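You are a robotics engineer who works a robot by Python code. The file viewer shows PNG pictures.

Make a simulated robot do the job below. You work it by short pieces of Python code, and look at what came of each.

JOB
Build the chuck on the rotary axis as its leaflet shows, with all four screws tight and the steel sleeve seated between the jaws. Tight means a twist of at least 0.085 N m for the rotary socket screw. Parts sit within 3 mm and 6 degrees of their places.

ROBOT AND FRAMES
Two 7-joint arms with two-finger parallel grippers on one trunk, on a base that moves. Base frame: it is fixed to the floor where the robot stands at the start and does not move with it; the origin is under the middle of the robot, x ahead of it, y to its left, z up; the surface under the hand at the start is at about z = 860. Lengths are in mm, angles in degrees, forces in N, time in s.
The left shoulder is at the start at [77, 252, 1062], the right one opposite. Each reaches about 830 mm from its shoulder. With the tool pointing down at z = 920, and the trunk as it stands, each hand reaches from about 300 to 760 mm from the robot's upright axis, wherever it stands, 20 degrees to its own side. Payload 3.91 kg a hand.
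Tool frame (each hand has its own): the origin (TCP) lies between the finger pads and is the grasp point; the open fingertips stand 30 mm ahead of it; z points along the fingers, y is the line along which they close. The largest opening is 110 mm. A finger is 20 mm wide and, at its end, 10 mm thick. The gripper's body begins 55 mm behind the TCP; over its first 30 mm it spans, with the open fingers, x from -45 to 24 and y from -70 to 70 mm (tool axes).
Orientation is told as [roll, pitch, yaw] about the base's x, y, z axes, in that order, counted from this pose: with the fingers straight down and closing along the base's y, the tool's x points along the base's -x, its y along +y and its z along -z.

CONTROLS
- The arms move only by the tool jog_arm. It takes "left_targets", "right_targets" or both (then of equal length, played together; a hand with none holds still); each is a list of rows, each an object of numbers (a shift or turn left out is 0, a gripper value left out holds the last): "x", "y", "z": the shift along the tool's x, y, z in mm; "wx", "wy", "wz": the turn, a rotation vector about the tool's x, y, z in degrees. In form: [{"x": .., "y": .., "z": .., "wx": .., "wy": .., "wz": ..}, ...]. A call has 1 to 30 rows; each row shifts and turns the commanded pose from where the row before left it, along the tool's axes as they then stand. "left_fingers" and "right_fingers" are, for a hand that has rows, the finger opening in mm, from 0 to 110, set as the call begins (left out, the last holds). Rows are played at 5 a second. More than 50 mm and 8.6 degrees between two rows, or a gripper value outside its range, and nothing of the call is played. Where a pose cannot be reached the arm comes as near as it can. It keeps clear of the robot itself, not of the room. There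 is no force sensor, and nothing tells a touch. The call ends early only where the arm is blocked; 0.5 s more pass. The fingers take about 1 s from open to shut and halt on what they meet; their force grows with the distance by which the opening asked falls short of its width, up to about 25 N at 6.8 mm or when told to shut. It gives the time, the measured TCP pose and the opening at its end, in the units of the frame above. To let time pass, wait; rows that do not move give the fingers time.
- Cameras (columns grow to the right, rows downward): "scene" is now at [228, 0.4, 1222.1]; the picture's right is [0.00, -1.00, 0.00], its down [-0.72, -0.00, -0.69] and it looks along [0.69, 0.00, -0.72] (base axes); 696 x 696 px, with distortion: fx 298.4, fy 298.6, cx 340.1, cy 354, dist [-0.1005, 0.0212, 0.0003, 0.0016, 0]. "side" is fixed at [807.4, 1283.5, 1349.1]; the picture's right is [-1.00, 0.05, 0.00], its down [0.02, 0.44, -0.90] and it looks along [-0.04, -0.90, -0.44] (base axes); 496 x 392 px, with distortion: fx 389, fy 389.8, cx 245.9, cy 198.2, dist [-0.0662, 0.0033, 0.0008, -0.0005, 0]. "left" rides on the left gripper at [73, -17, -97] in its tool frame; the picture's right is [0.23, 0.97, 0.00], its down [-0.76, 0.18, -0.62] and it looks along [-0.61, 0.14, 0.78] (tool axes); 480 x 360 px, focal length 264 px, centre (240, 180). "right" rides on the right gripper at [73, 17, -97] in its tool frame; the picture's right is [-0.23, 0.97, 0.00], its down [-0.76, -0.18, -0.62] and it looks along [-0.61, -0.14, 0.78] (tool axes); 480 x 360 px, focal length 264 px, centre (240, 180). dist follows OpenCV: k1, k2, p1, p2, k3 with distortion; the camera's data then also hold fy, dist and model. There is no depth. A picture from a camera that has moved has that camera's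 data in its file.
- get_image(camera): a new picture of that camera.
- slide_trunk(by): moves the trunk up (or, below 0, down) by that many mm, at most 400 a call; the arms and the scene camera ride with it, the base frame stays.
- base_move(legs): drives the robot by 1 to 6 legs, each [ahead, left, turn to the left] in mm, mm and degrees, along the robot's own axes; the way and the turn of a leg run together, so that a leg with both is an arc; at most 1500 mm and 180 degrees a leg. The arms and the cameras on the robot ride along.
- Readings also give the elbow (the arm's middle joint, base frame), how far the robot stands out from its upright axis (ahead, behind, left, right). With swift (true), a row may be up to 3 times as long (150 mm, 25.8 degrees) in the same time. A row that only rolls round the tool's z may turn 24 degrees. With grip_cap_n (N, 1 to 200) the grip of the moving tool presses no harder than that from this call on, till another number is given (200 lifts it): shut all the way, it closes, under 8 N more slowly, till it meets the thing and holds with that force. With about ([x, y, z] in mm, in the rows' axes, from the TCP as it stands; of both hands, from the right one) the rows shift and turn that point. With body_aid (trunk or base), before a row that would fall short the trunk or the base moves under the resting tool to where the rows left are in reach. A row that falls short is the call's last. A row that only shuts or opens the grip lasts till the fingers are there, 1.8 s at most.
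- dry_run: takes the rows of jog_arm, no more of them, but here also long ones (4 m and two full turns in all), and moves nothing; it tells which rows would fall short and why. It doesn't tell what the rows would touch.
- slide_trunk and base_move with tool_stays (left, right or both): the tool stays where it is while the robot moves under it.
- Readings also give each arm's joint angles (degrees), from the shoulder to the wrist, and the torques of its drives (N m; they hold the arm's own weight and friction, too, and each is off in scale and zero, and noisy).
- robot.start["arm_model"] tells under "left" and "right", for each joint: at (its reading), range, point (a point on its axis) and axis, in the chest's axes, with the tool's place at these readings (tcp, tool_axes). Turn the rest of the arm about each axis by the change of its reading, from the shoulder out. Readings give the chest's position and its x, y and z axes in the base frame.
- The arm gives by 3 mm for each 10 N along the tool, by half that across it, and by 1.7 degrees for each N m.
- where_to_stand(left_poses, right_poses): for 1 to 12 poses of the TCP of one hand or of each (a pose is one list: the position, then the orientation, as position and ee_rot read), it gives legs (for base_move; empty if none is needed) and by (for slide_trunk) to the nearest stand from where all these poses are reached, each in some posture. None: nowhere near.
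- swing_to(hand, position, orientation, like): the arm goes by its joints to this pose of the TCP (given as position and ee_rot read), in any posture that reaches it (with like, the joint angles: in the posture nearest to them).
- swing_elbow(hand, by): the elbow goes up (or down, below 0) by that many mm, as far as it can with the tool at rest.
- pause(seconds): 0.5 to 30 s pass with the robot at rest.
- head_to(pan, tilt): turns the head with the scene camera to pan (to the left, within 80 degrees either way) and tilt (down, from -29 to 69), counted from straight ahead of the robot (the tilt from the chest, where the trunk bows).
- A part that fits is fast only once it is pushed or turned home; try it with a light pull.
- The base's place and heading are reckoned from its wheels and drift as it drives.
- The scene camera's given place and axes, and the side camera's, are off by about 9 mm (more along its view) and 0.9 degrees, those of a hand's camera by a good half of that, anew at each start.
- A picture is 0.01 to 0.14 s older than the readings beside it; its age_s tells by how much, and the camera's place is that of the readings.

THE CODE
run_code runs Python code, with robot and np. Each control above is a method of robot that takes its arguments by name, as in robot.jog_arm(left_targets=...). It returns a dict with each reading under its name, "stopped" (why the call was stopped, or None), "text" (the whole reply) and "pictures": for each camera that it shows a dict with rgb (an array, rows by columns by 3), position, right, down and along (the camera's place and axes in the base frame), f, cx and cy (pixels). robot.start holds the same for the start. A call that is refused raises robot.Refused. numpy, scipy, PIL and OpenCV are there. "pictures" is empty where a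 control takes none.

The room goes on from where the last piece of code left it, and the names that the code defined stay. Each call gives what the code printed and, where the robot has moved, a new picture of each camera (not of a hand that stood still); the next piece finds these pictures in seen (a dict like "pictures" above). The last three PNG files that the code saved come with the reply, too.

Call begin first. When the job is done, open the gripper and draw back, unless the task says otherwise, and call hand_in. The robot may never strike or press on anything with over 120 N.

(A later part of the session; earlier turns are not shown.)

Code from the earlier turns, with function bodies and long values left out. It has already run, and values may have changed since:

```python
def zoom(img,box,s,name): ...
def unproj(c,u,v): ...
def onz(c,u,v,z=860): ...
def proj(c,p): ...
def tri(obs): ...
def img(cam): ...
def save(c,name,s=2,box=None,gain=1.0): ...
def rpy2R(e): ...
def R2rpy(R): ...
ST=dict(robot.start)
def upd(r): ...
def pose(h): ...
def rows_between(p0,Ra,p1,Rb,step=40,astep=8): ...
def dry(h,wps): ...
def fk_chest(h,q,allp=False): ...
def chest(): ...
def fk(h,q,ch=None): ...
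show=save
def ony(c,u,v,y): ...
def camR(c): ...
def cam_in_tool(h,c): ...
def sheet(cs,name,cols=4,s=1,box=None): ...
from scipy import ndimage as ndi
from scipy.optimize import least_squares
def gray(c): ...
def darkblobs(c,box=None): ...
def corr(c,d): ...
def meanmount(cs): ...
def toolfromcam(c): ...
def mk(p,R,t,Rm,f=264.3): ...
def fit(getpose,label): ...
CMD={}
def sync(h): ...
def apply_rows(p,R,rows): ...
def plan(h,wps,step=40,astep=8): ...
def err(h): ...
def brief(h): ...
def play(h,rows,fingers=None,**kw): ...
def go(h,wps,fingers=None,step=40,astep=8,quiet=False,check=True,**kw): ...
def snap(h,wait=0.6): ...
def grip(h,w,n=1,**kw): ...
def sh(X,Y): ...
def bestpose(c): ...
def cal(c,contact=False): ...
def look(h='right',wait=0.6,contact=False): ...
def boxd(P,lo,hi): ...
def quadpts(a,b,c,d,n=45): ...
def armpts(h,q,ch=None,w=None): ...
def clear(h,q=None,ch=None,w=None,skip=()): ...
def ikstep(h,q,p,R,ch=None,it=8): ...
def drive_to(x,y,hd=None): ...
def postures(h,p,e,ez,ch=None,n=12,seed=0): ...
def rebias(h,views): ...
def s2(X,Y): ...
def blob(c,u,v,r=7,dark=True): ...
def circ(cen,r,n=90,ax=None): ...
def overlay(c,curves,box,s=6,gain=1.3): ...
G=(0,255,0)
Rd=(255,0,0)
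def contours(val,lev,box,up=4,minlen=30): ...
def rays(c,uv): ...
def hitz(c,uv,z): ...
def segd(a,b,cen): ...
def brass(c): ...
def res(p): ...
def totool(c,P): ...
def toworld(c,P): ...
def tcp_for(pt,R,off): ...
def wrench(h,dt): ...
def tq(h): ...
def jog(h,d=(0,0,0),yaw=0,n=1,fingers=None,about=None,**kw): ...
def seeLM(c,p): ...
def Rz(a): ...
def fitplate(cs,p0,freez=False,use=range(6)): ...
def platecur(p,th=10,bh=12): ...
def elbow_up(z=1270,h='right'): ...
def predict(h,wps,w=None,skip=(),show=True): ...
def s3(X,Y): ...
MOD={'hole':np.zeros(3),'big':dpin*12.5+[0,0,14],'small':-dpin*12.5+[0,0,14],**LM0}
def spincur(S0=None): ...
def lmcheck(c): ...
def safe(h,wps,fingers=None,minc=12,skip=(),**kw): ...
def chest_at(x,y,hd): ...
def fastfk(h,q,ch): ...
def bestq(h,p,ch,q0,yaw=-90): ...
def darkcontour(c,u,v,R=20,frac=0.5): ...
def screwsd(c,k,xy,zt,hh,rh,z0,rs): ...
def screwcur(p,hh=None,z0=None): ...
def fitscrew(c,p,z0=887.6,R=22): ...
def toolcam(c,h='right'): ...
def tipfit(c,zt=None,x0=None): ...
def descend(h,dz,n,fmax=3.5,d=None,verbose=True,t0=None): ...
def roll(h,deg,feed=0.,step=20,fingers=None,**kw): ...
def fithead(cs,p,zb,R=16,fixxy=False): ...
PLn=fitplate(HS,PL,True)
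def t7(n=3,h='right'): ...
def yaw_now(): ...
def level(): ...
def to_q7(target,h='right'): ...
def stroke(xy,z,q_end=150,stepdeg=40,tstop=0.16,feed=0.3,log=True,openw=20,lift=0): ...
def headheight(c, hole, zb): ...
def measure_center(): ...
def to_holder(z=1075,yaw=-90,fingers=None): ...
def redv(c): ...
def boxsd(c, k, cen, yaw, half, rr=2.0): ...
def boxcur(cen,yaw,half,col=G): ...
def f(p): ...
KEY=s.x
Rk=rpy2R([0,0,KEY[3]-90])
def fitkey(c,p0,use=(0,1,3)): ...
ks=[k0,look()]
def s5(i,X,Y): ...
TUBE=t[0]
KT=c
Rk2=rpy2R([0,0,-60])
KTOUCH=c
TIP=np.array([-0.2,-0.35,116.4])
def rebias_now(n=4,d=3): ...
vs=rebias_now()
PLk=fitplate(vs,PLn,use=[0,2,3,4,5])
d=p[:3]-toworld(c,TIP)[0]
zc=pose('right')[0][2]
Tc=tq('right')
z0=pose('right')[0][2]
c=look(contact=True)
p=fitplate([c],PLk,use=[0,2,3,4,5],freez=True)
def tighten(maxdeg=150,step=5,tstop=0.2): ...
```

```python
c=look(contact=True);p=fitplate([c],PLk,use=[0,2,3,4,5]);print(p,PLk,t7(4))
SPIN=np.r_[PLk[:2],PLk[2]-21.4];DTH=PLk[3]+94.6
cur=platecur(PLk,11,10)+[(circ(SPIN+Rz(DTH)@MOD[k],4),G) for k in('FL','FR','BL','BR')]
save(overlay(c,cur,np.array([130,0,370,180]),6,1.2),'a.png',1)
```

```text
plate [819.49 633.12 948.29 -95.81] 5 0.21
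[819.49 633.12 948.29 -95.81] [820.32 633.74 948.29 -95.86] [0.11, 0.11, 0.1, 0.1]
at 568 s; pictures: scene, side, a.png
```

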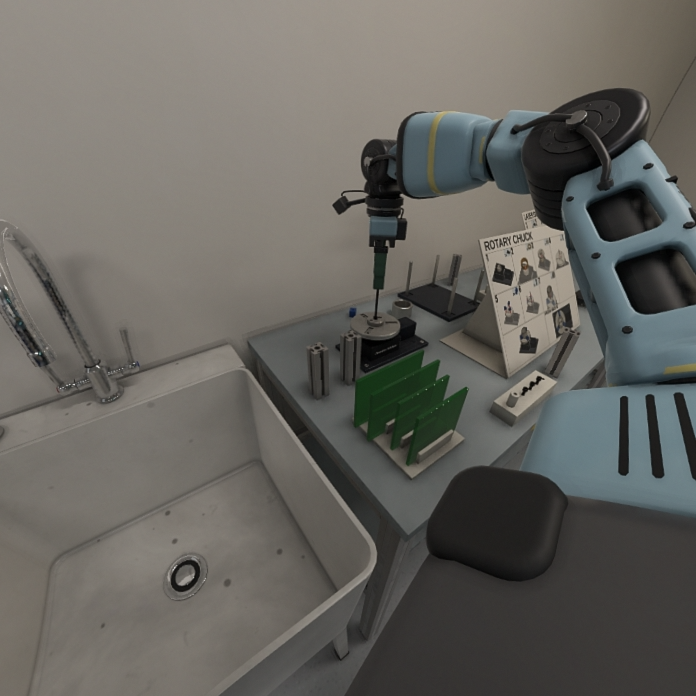

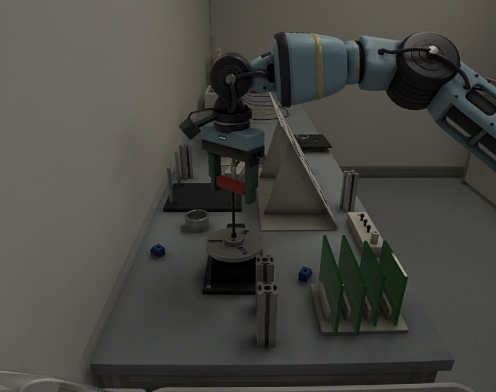

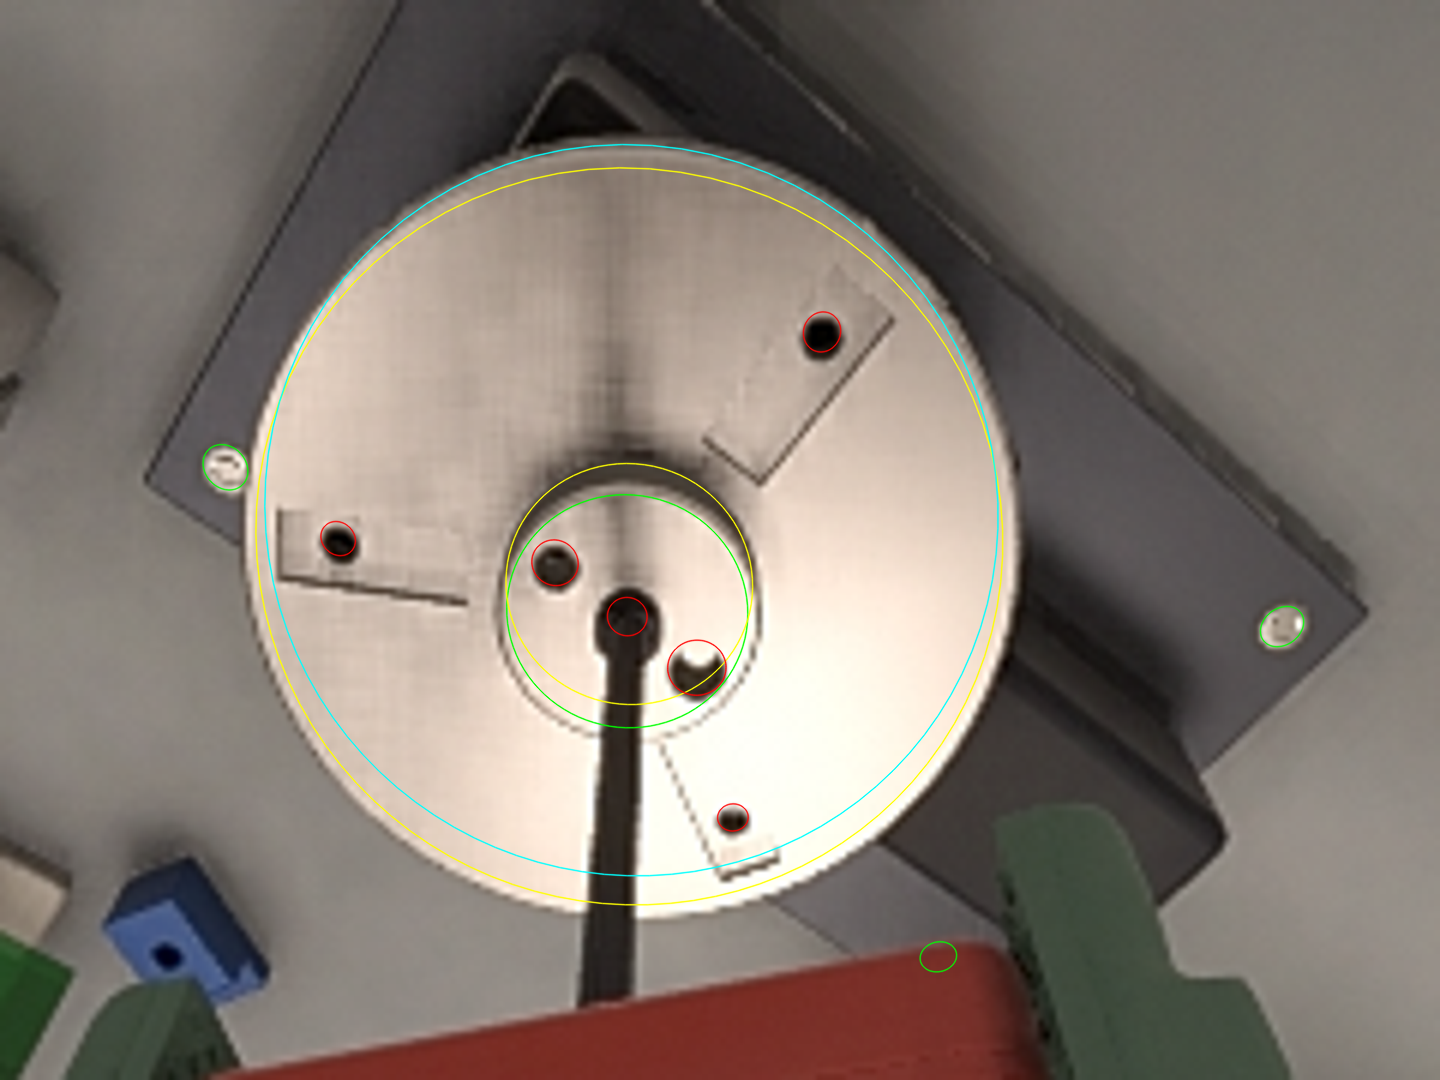

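```python
L=[]
for i in range(8):
    roll('right',3);t=ST['right_joint torques'][6];L.append((t,round(float(err('right')[1][2]),1),round(float(err('right')[0][2]),1)))
    if t>0.27: break
print(L);print(t7(5))
c=look(contact=True);p,e=fitkey(c,[*toworld(c,[0.1,0.2,6.8])[0],R2rpy(c['R'])[2]+90]);print(totool(c,p[:3]),p[3]-R2rpy(c['R'])[2],e)
```

```text
[(0.26, 0.4, 2.3), (0.25, 0.4, 2.3), (0.24, 0.5, 2.3), (0.27, 0.4, 2.3), (0.28, 0.4, 2.3)]
[0.28, 0.19, 0.2, 0.18, 0.19]
[[0.12 0.18 6.8 ]] 89.79019272086072 0.09918348713420277
at 573 s; pictures: scene, right, side
```

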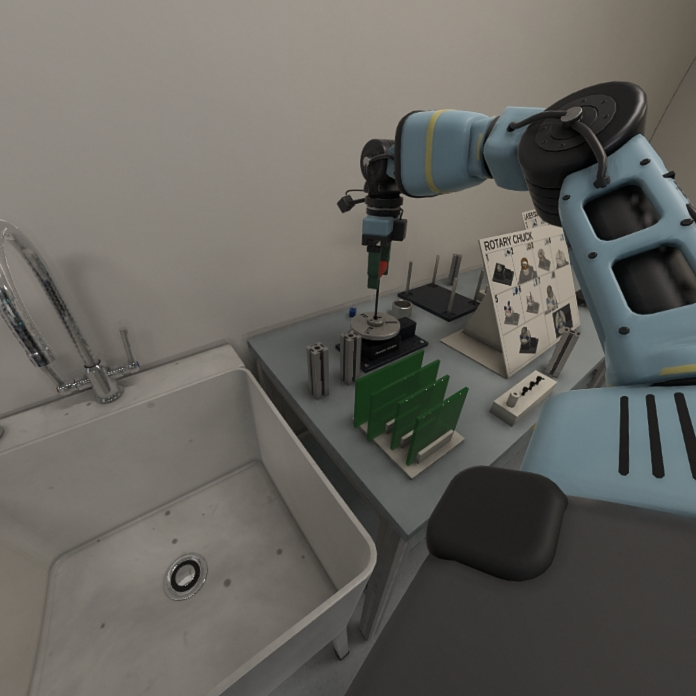

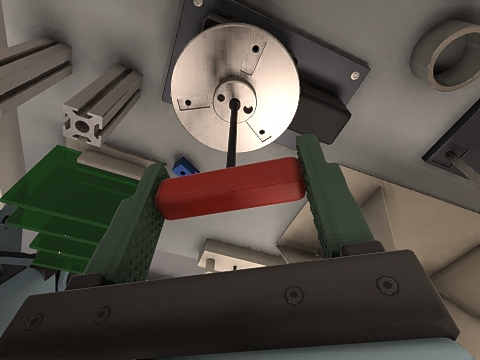

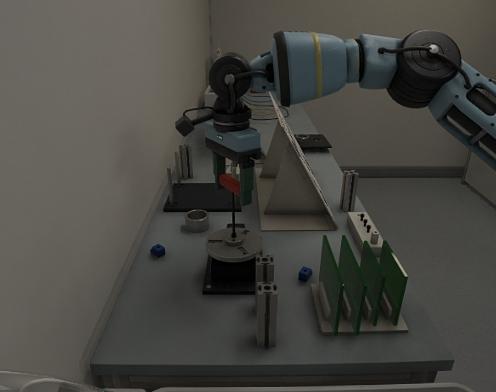

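```python
print(t7(10))
roll('right',-2);print(t7(3))
T1=tq('right')
for i in range(5):
    jog('right',[0,0,2]);print(err('right')[0].round(1),wrench('right',tq('right')-T1)[:3].round(1),ST['right_joint torques'][6])
jog('right',[0,0,15],n=2);print(t7(6))
c=look();p,e=fitkey(c,[*toworld(c,[0.1,0.2,6.8])[0],R2rpy(c['R'])[2]+90]);print(totool(c,p[:3]))
save(overlay(c,[(circ(toworld(c,TIP)[0],2),Rd)],np.array([205,70,265,125]),14,1.4),'a.png',1)
```

```text
[0.17, 0.18, 0.19, 0.18, 0.2, 0.15, 0.11, 0.11, 0.11, 0.12]
[0.01, 0.03, 0.04]
[ 0.7 -1.1  0.3] [ 1.4 -1.1  4.3] -0.01
[ 0.6 -1.  -1.5] [-1.5 -0.6  8. ] -0.01
[0.  0.2 0.9] [ 2.7 -1.1  5.2] 0.01
[0.3 0.  0.5] [ 2.4 -1.   5.3] 0.01
[ 0.   0.3 -0.2] [ 1.8 -1.   5.8] 0.02
[-0.01, 0.05, 0.04, 0.04, 0.03, 0.02]
[[0.1  0.18 6.8 ]]
at 586 s; pictures: scene, right, side, a.png
```

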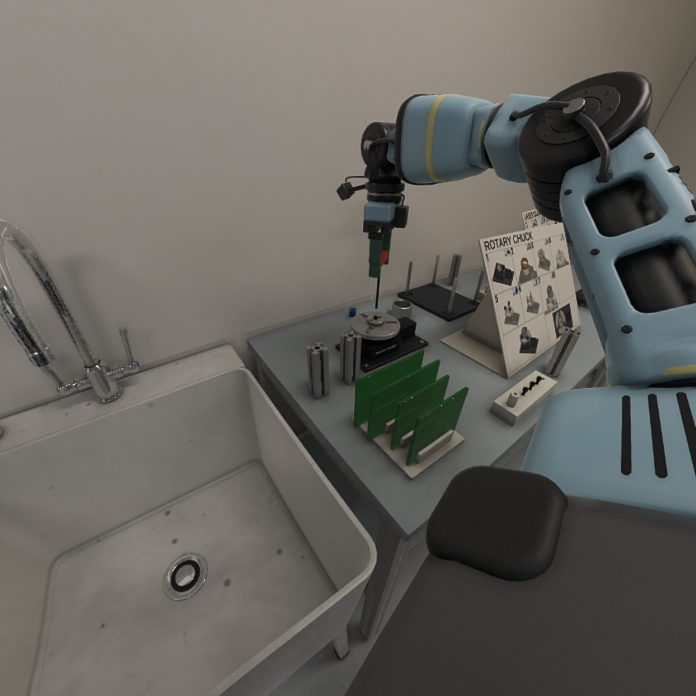

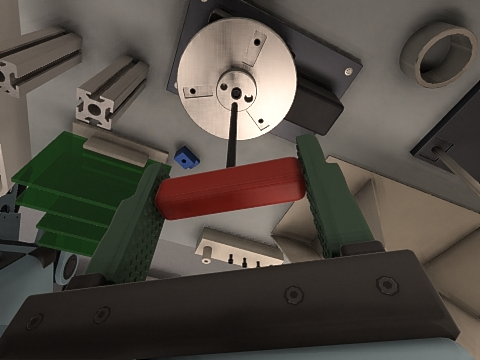

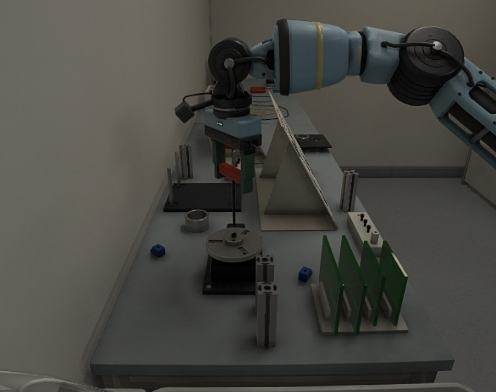

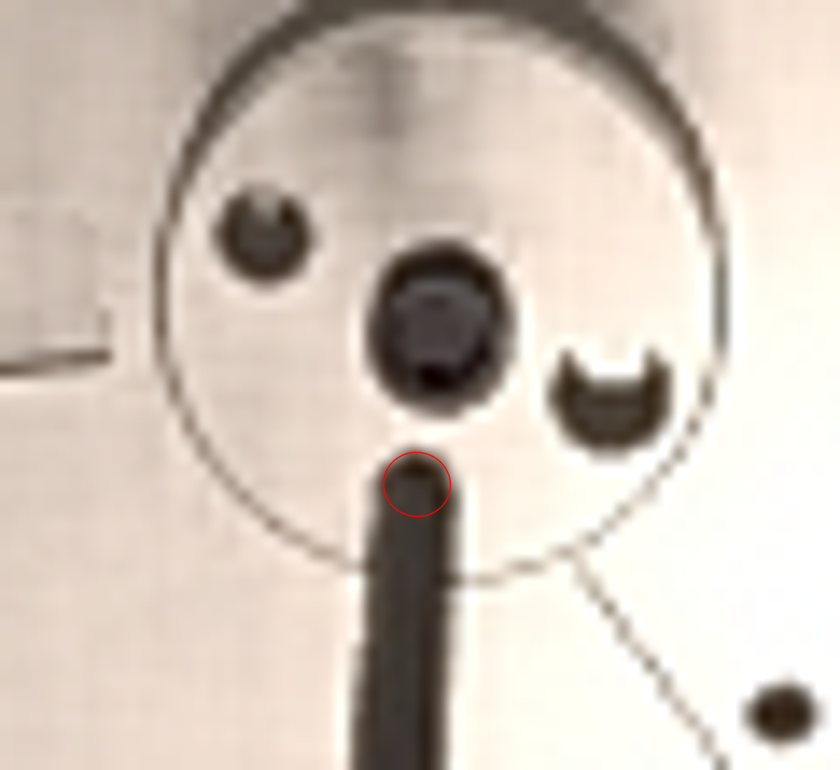

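```python
jog('right',[0,0,-17],n=3)
o=descend('right',0.8,12,fmax=3.5)
print('tip z over boss',pose('right')[0][2]-TIP[2]-PLk[2])
L=[]
for i in range(12):
    roll('right',3);t=ST['right_joint torques'][6];L.append((t,round(float(err('right')[1][2]),1),round(float(err('right')[0][2]),1)))
    if t>0.33: break
print(L);print(t7(8))
```

```text
z1073.1 ez-0.7 F(0.0 0.0 0.0) | z1072.3 ez-0.0 F(0.8 -0.4 0.2) | z1071.5 ez-0.6 F(-0.5 0.4 -0.0) | z1070.7 ez-0.1 F(-2.2 0.5 -0.2) | z1069.9 ez0.6 F(-1.5 0.2 0.5) | z1069.1 ez1.3 F(-3.4 1.6 -2.2) | z1068.3 ez0.5 F(-0.8 1.3 -1.7) | z1067.5 ez1.1 F(-2.0 1.2 -1.3) | z1066.7 ez1.7 F(-2.6 1.0 -2.5) | z1065.9 ez2.5 F(-1.8 1.1 -1.4) | z1065.1 ez3.3 F(-0.5 1.7 -3.9) | contact

tip z over boss 3.712246168040906
[(0.2, 0.4, 3.3), (0.25, 0.7, 3.3), (0.23, 0.6, 3.3), (0.29, 0.6, 3.3), (0.31, 0.7, 3.3), (0.31, 0.6, 3.3), (0.25, 0.6, 2.1), (0.33, 0.7, 2.1), (0.27, 0.7, 3.4), (0.3, 0.9, 3.4), (0.36, 0.8, 3.5)]
[0.36, 0.31, 0.28, 0.32, 0.24, 0.26, 0.21, 0.23]
at 600 s; pictures: scene, right, side
```

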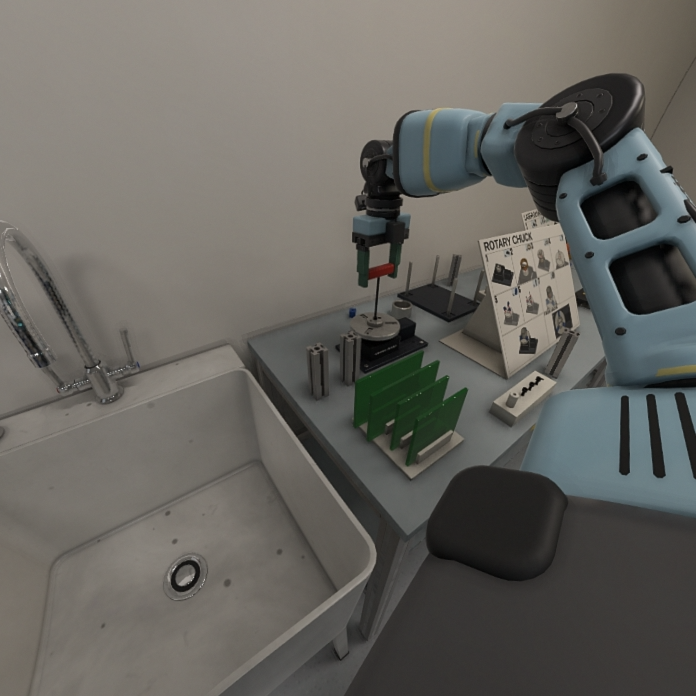

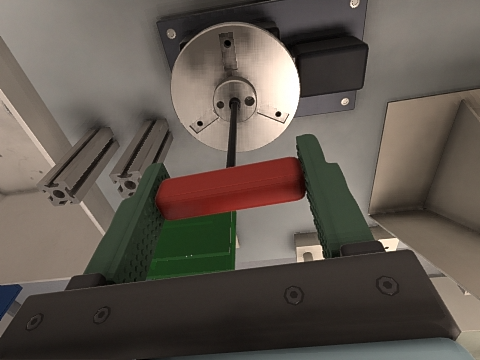

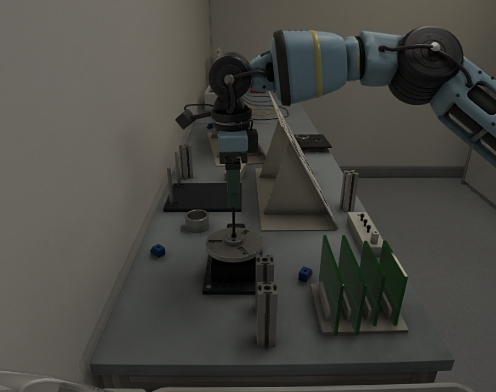

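```python
def key_out():
    roll('right',-2)
    for i in range(3): jog('right',[0,0,3.5])
    print('out: err',err('right')[0].round(1));jog('right',[0,0,22],n=3)
key_out()
def key_home():
    z=CMD['right'][0][2]
    safe('right',[([*CMD['right'][0][:2],max(z,1095)],Rk)],step=20,skip=['key'],quiet=True)
    safe('right',[([730,630,1095],Rk)],step=25,skip=['key'],quiet=True);elbow_up(1290)
    safe('right',[([610,605,1085],Rk)],step=25,skip=['key'],quiet=True);elbow_up(1280)
    safe('right',[(tcp_for(TUBE+[0,0,22],Rk,TIP),Rk)],step=25,skip=['key'])
    c=look();uv=blob(c,*proj(c,TUBE),r=6);p=onz(c,*uv,TUBE[2]);d=p-toworld(c,TIP)[0];print('tube',p,d)
    return c,p,d
c,p,d=key_home()
save(overlay(c,[(circ(p,3.2),G),(circ(toworld(c,TIP)[0],2),Rd)],np.array([205,70,265,125]),12,1.4),'a.png',1)
```

```text
out: err [ 0.6 -0.4 -0.8]
right cmd [ 505.2  587.1 1050.1] [  0.    0.  -94.3] err [0.2 0.5 0.3] [-0.1  0.1 -0.2] grip 75.3 q [ 81 137 -50 120 -61  85 -83] elb [ 198  600 1254] 
tube [505.49 585.27 911.72] [  0.97  -1.59 -22.1 ]
at 613 s; pictures: scene, right, side, a.png
```

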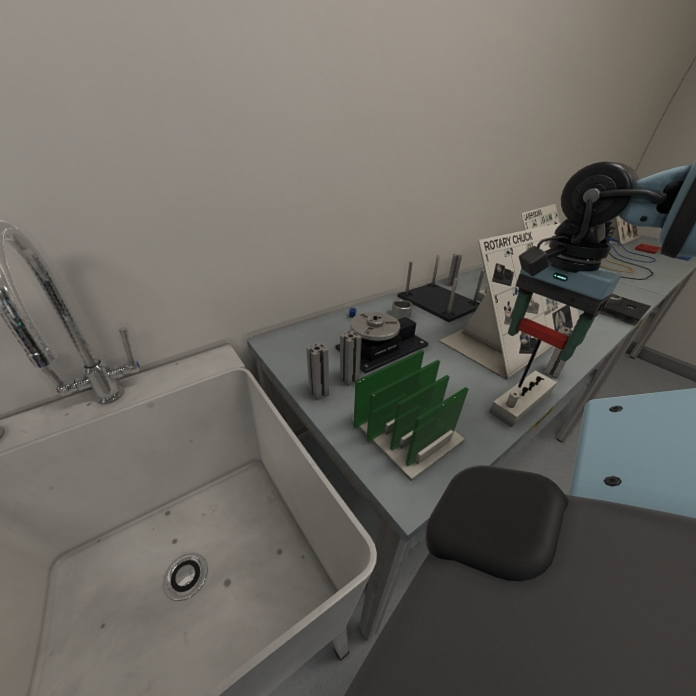

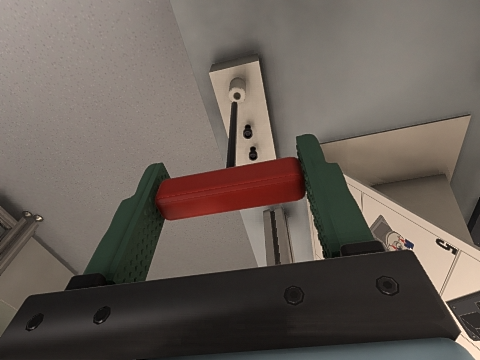

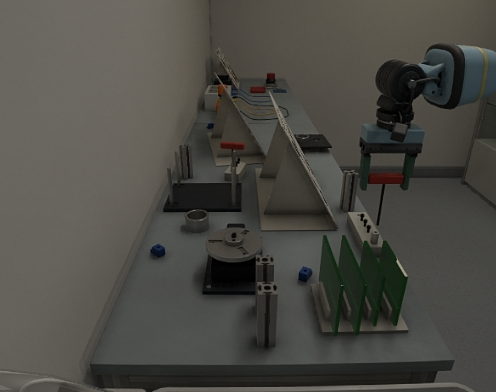

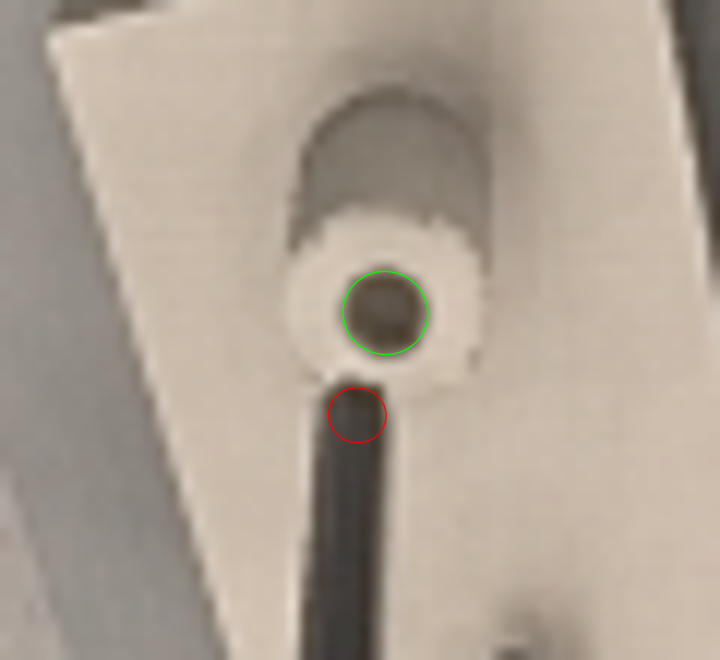

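```python
def tipmeasure(c,z=116.4,r=2.0):
    # tip of the dark shaft against a brighter ground -> tool-frame x,y
    g=gray(c);ct=toolcam(c);u0,v0=proj(ct,[0,0,z])
    us=[]
    for v in range(int(v0)+4,int(v0)+12):
        row=g[v,int(u0)-8:int(u0)+9];bg=np.median(np.r_[row[:2],row[-2:]]);w=np.clip((bg*0.9-row)/(bg*0.9-row.min()*1.3),0,1);us.append(((np.arange(17)+int(u0)-8)*w).sum()/w.sum()-proj(ct,[0,0,z-2*(v-v0)])[0])
    du=np.median(us);col=ndi.map_coordinates(g,[np.arange(v0-8,v0+4,0.1),np.full(120,u0+du)],order=1)
    lev=(np.median(col[-15:])+np.median(col[35:50]))/2;i=np.where(col>lev)[0][-1];vt=v0-8+0.1*i
    s=least_squares(lambda x:[proj(ct,[x[0],x[1],z])[0]-u0-du,proj(ct,[x[0]+r,x[1]+0.4,z])[1]-vt],[0,0]);return np.r_[s.x,z]
print(tipmeasure(KT),tipmeasure(KTOUCH),tipmeasure(ks[-1]),tipmeasure(c))
TIP2=TIP+[0.4,-0.1,0]
d=p-toworld(c,TIP2)[0];jog('right',[d[0],d[1],-18],n=4)
c=look();save(overlay(c,[(circ(p,3.2),G),(circ(toworld(c,TIP2)[0],2),Rd)],np.array([205,75,265,130]),12,1.4),'a.png',1)
o=descend('right',1.5,7,fmax=3.5)
```

```text
[ -0.15  -0.31 116.4 ] [ -0.29  -0.1  116.4 ] [ -0.74  -0.48 116.4 ] [  0.38  -0.33 116.4 ]
z1030.6 ez1.8 F(0.0 0.0 0.0) | z1029.1 ez3.3 F(-0.4 0.2 -1.8) | z1027.6 ez4.8 F(-1.1 0.7 -6.7) | contact
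at 616 s; pictures: scene, right, side, a.png
```

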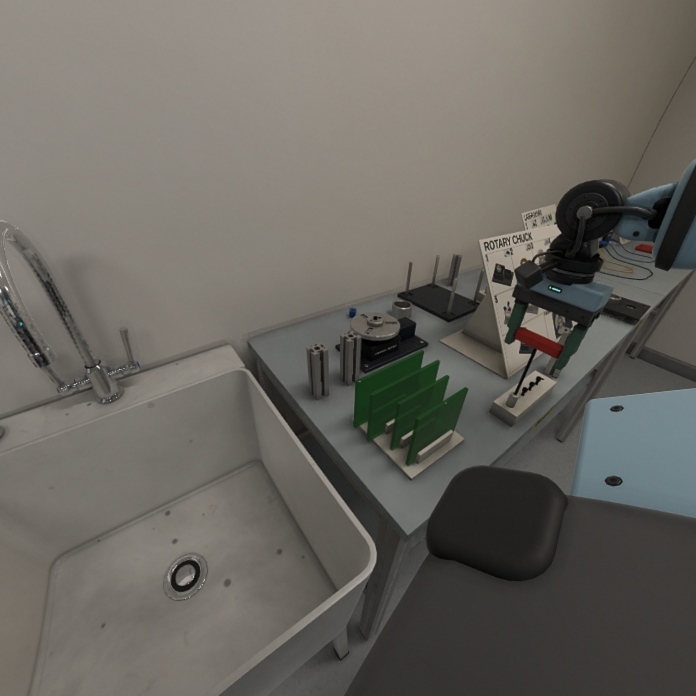

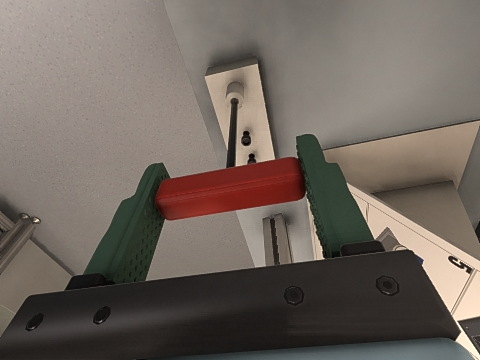

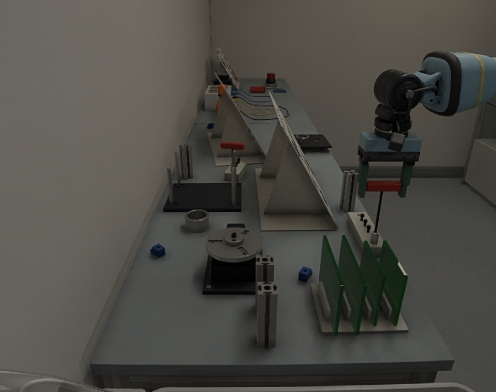

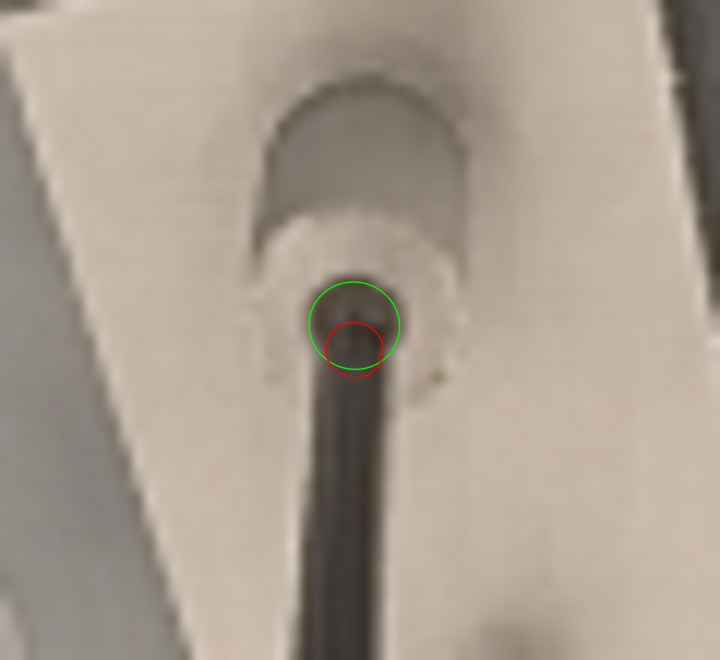

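```python
jog('right',[0,0,16],n=3)
c=look();uv=blob(c,*proj(c,p),r=5);TUBE=onz(c,*uv,916.0);print(uv,TUBE,tipmeasure(c))
d=TUBE-toworld(c,TIP2)[0];print(d)
jog('right',[d[0],d[1],-9],n=3)
c=look();save(overlay(c,[(circ(TUBE,3.2),G),(circ(toworld(c,TIP2)[0],2),Rd)],np.array([205,75,265,130]),12,1.4),'a.png',1)
o=descend('right',1.2,8,fmax=3.5)
```

```text
(np.float64(235.00906073195685), np.float64(96.10196455040814)) [506.28 587.06 916.  ] [  0.13  -0.38 116.4 ]
[  1.09   1.79 -11.52]
z1033.4 ez0.6 F(0.0 0.0 0.0) | z1032.2 ez0.7 F(-0.0 0.1 0.1) | z1031.0 ez0.5 F(-0.0 0.1 -0.3) | z1029.8 ez0.2 F(0.8 -0.4 -0.7) | z1028.6 ez1.4 F(-0.0 -0.5 0.3) | z1027.4 ez0.4 F(-0.3 -0.3 -0.1) | z1026.2 ez1.0 F(-0.5 0.1 -0.4) | z1025.0 ez0.6 F(-0.2 0.0 -0.0) |
at 623 s; pictures: scene, right, side, a.png
```

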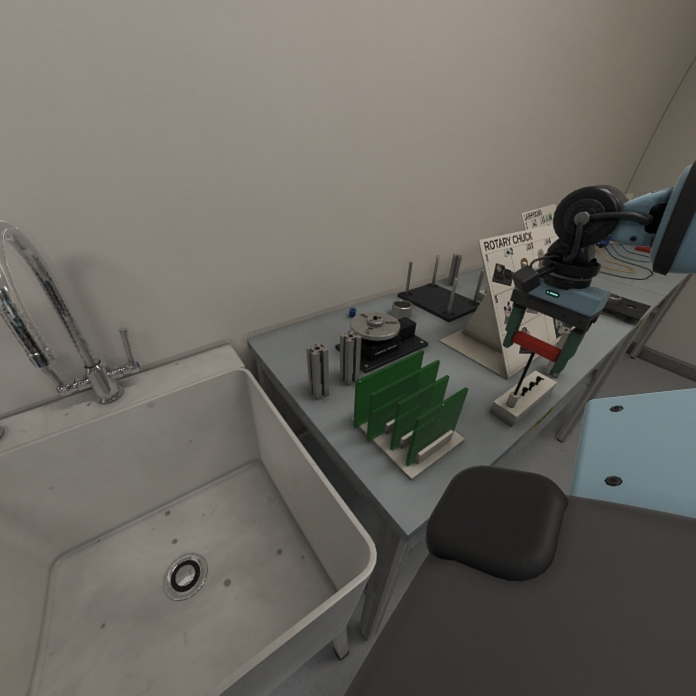

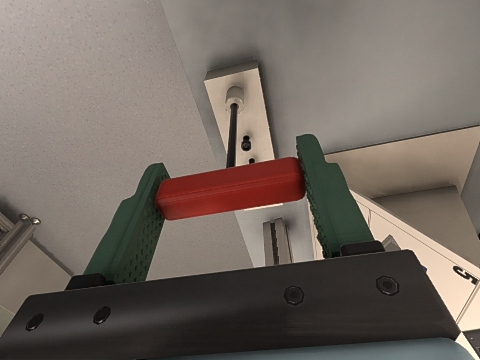

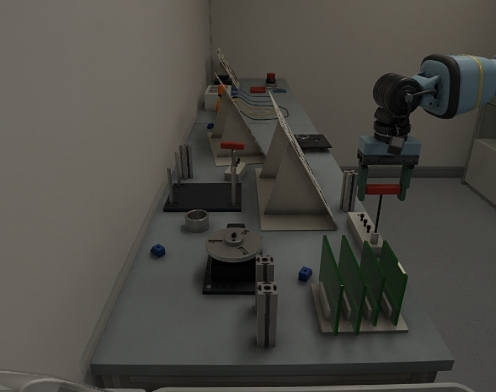

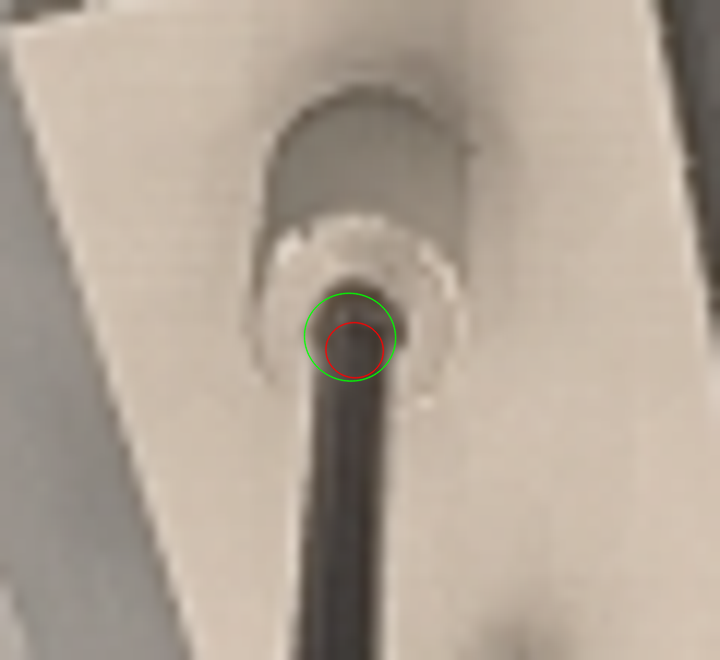

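```python
o=descend('right',5,8,fmax=4)
if abs(o[-1][2][2])<4: o=descend('right',1,9,fmax=3)
print(pose('right')[0])
if pose('right')[0][2]<984:
    jog('right',[0,0,0.8]);grip('right',98,n=2);jog('right',[0,0,70],n=4)
    c=look();print(fitkey(c,KEY[:4]))
    safe('right',[([610,630,1075],Rk)],fingers=60,step=25)
    JB=[look()];show(JB[0],'a.png',3,gain=1.2)
```

```text
z1020.0 ez-0.2 F(0.0 0.0 0.0) | z1015.0 ez0.6 F(-0.2 0.0 0.9) | z1010.0 ez1.8 F(0.4 -0.4 1.0) | z1005.0 ez0.6 F(-0.4 0.7 -0.9) | z1000.0 ez0.7 F(-0.5 0.0 -0.9) | z995.0 ez1.8 F(0.2 0.2 1.3) | z990.0 ez0.2 F(-1.1 1.0 -0.0) | z985.0 ez1.8 F(-1.0 0.8 0.1) | 
z984.0 ez2.9 F(0.0 0.0 0.0) | z983.0 ez0.3 F(0.4 0.1 0.2) | z982.0 ez1.2 F(0.7 0.4 0.6) | z981.0 ez0.2 F(0.8 0.1 0.4) | z980.0 ez1.2 F(0.4 0.2 1.2) | z979.0 ez2.1 F(0.7 -0.8 -3.6) | contact

[507.1 586.4 981.1]
(array([506.22, 587.09, 973.73,  -4.48]), np.float64(0.08194129999381383))
right cmd [ 610.  630. 1075.] [  0.    0.  -94.3] err [1.  0.3 1.2] [-0.1  0.2 -0.2] grip 60.4 q [ 60 122 -24 109 -61  90 -71] elb [ 304  577 1253]
at 635 s; pictures: scene, right, side, a.png
```

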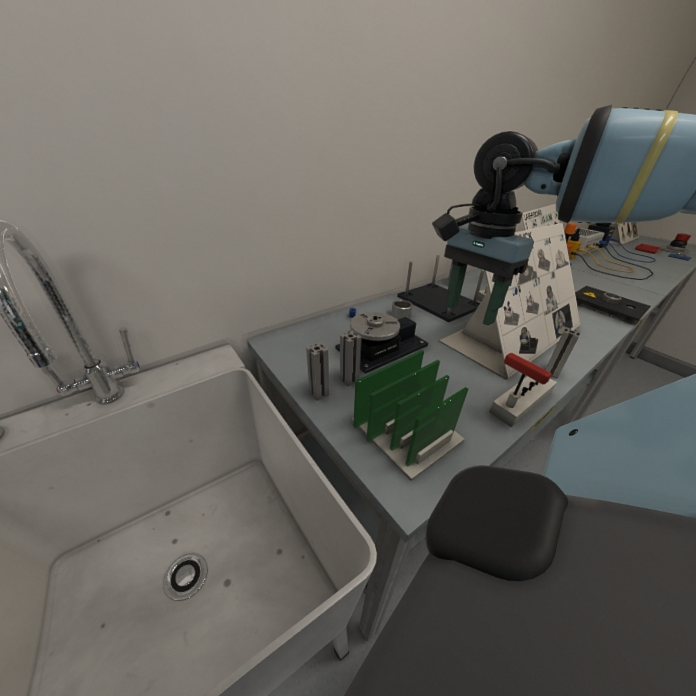

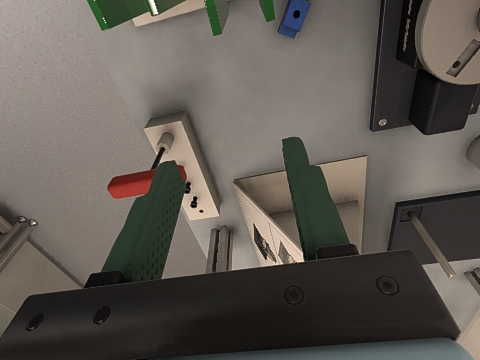

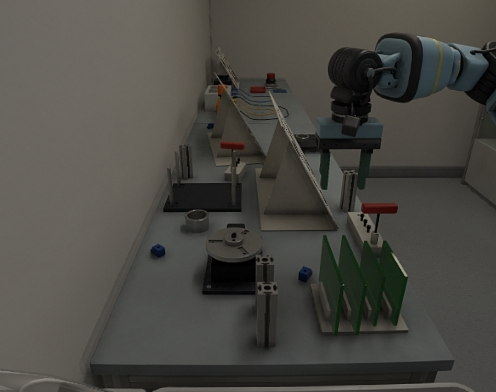

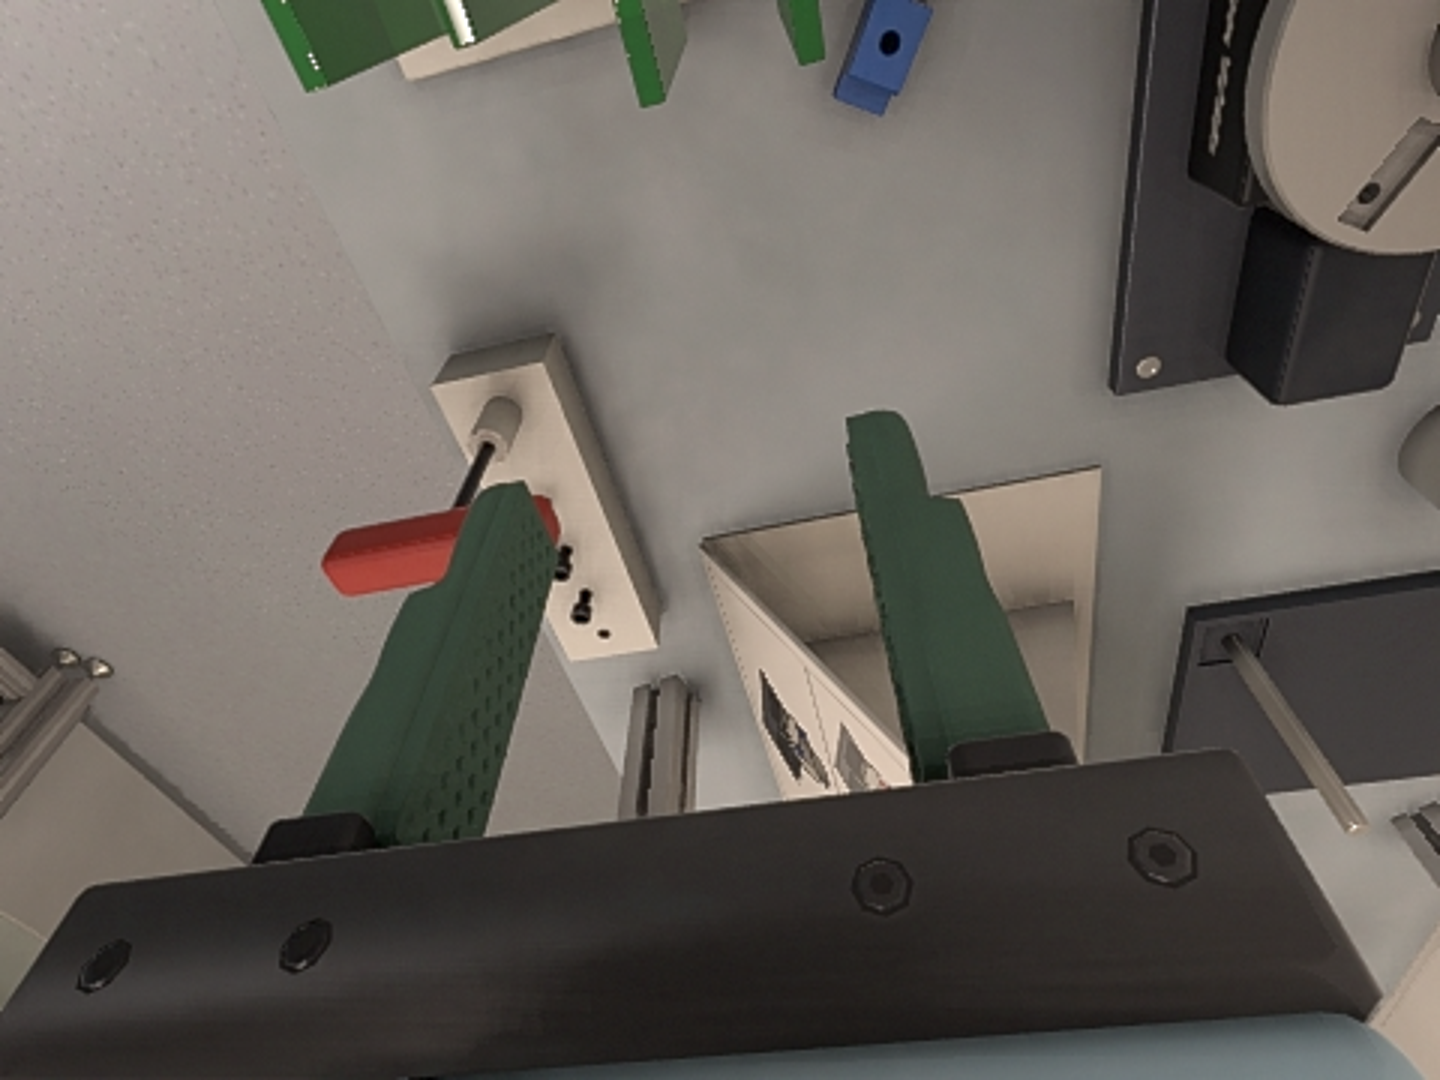

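```python
for p,e in [([680,665,1030],[0,0,-90]),([690,660,1030],[0,0,-30]),([680,655,1030],[0,0,-170]),([690,640,1030],[0,0,-260])]:
    safe('right',[(p,e)],fingers=100,quiet=True);elbow_up(1240);JB.append(look())
brief('right')
sheet(JB[1:],'a.png',2,2.0,(40,0,440,240))
```

```text
near now {'panes': (17, 'finger')}
  near now {'panes': (16, 'finger')}
right cmd [ 690.  640. 1030.] [  0.   0. 100.] err [ 0.5  0.3 -0.1] [0.2 0.1 0. ] grip 100.6 q [ 28 133 -18  99 -47  69  86] elb [ 396  632 1310]
at 648 s; pictures: scene, right, side, a.png
```

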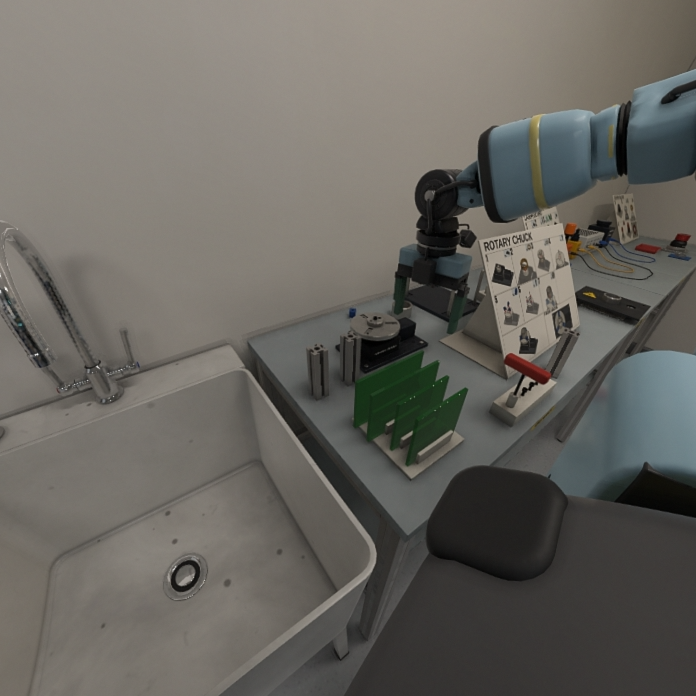

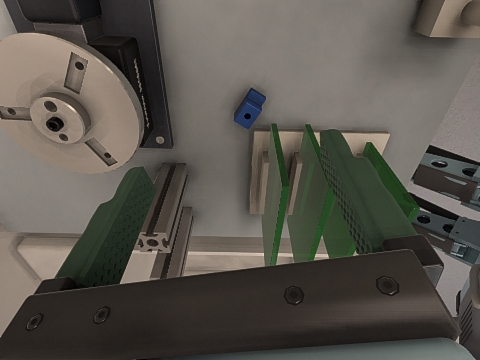

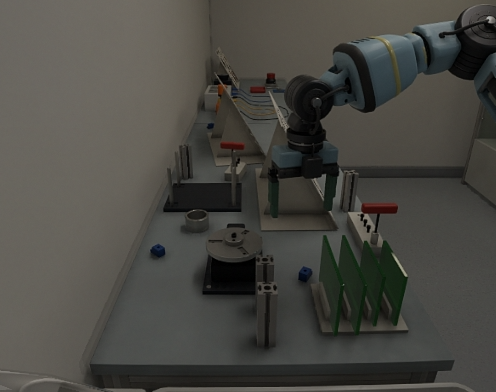

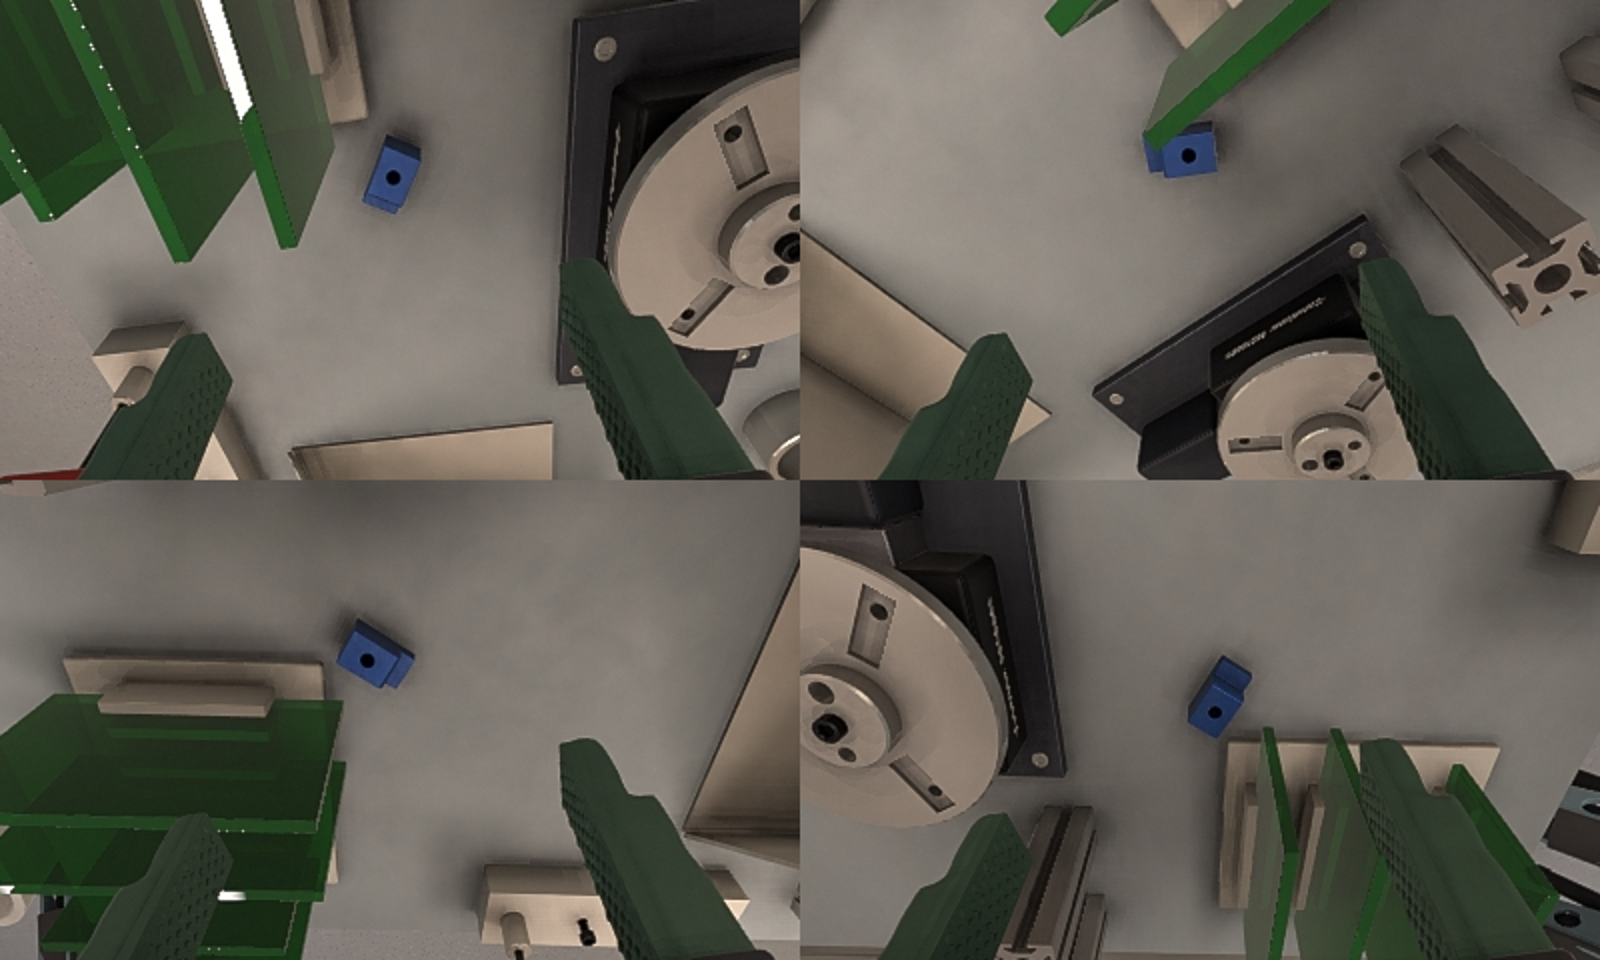

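```python
def s4(X,Y): return (40+(X%800)/2-.5,(Y%480)/2-.5)
V=JB[1:]
print('pane1',tri([(V[0],*s4(297,246)),(V[1],*s4(1158,150)),(V[2],*s4(318,818)),(V[3],*s4(1284,852))]))
print('pane2',tri([(V[0],*s4(190,260)),(V[1],*s4(1063,37)),(V[2],*s4(324,886))]))
print('pane1 far dir',onz(V[0],*s4(222,0),978),onz(V[2],*s4(0,813),978))
print('post1',tri([(V[1],*s4(1552,278)),(V[3],152.5,242)]))
JH=tri([(c,*blob(c,*s4(*h),r=5)) for c,h in zip(V,[(393,177),(1188,156),(367,660),(1214,712)])]);print('hole',JH)
def bluev(c):
    a=c['rgb'].astype(float);return (a[...,2]-a[...,0])/(a[...,2]+a[...,0]+20)
def raybox(c,k,cen,R,lo,hi):
    d=rays(c,k);d/=np.linalg.norm(d,axis=1)[:,None];o=(c['position']-cen)@R;d=d@R
    mid=(np.array(lo)+hi)/2;half=(np.array(hi)-lo)/2;o=o-mid
    # exact signed distance between a line and a box, by the separating-axis rule
    out=[]
    for i in range(3):
        e=np.zeros(3);e[i]=1;n=np.cross(d,e);n/=np.linalg.norm(n,axis=1)[:,None]+1e-9
        out.append(np.abs(n@o)-np.abs(n)@half)
    return np.max(out,0)
# jaw frame: origin at the top of the screw hole, +x toward the step (inward)
def jawsd(c,k,cen,R,m):
    xo,xi,xs,w,hb,hs=m
    return np.minimum(raybox(c,k,cen,R,[-xo,-w,-hb],[xi,w,0]),raybox(c,k,cen,R,[-xo,-w,-hb],[xs,w,-hs]))
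def jawcontour(c,p,R=28):
    u,v=proj(c,np.array(p)-[0,0,6]);box=np.array([max(u-R,0),max(v-R,0),u+R,v+R]).astype(int)
    return contours(bluev(c),0.13,box,minlen=20)[0]
dat=[(c,jawcontour(c,JH[0])) for c in (V[0],V[2],V[3],JB[0]) ][:3]
def f(p): return np.r_[np.concatenate([jawsd(c,k,JH[0],Rz(p[0]),p[1:]) for c,k in dat])]
s=least_squares(f,[-117,12,12,22,8,18,10],loss='cauchy',f_scale=0.3);print(s.x,np.median(abs(s.fun)));JM=s.x[1:];JBp=np.r_[JH[0],s.x[0]]
def jawcur(cen,R,m=None):
    xo,xi,xs,w,hb,hs=JM if m is None else m
    prof=[(-xo,-hb),(-xo,0),(xi,0),(xi,-hs),(xs,-hs),(xs,-hb),(-xo,-hb)]
    out=[(np.array([cen+R@[x,y,z] for x,z in prof]),G) for y in(-w,w)]
    out+=[(np.array([cen+R@[x,y,z] for y in(-w,w)]),G) for x,z in prof[:-1]]
    return out+[(circ([0,0,0],2.8)@R.T+cen,Rd)]
ims=[]
for c in V:
    u,v=proj(c,JH[0]-[0,0,6]);ims.append(overlay(c,jawcur(JH[0],Rz(JBp[3])),np.array([u-28,v-28,u+28,v+28]).astype(int),7,1.6))
sheet(ims,'a.png',4)
```

```text
pane1 (array([655.12, 682.51, 971.08]), [array([ 0.4, -0.1]), array([-0.2,  0.8]), array([-1.2,  0.5]), array([ 0.4, -0.8])])
pane2 (array([618.77, 684.94, 969.21]), [array([ 1.4, -0.5]), array([-0.5, -0.7]), array([0. , 0.8])])
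pane1 far dir [661.91 748.49 978.  ] [667.68 790.38 978.  ]
post1 (array([773.06, 748.33, 969.73]), [array([0., 0.]), array([ 0., -0.])])
hole (array([679.98, 666.77, 881.92]), [array([-0.2,  0.3]), array([ 0.3, -0. ]), array([-0. , -0.2]), array([ 0.1, -0.1])])
[-124.25   11.9    18.7     1.03    8.62   15.03   18.05] 0.3445987871816065
at 648 s; pictures: a.png
```

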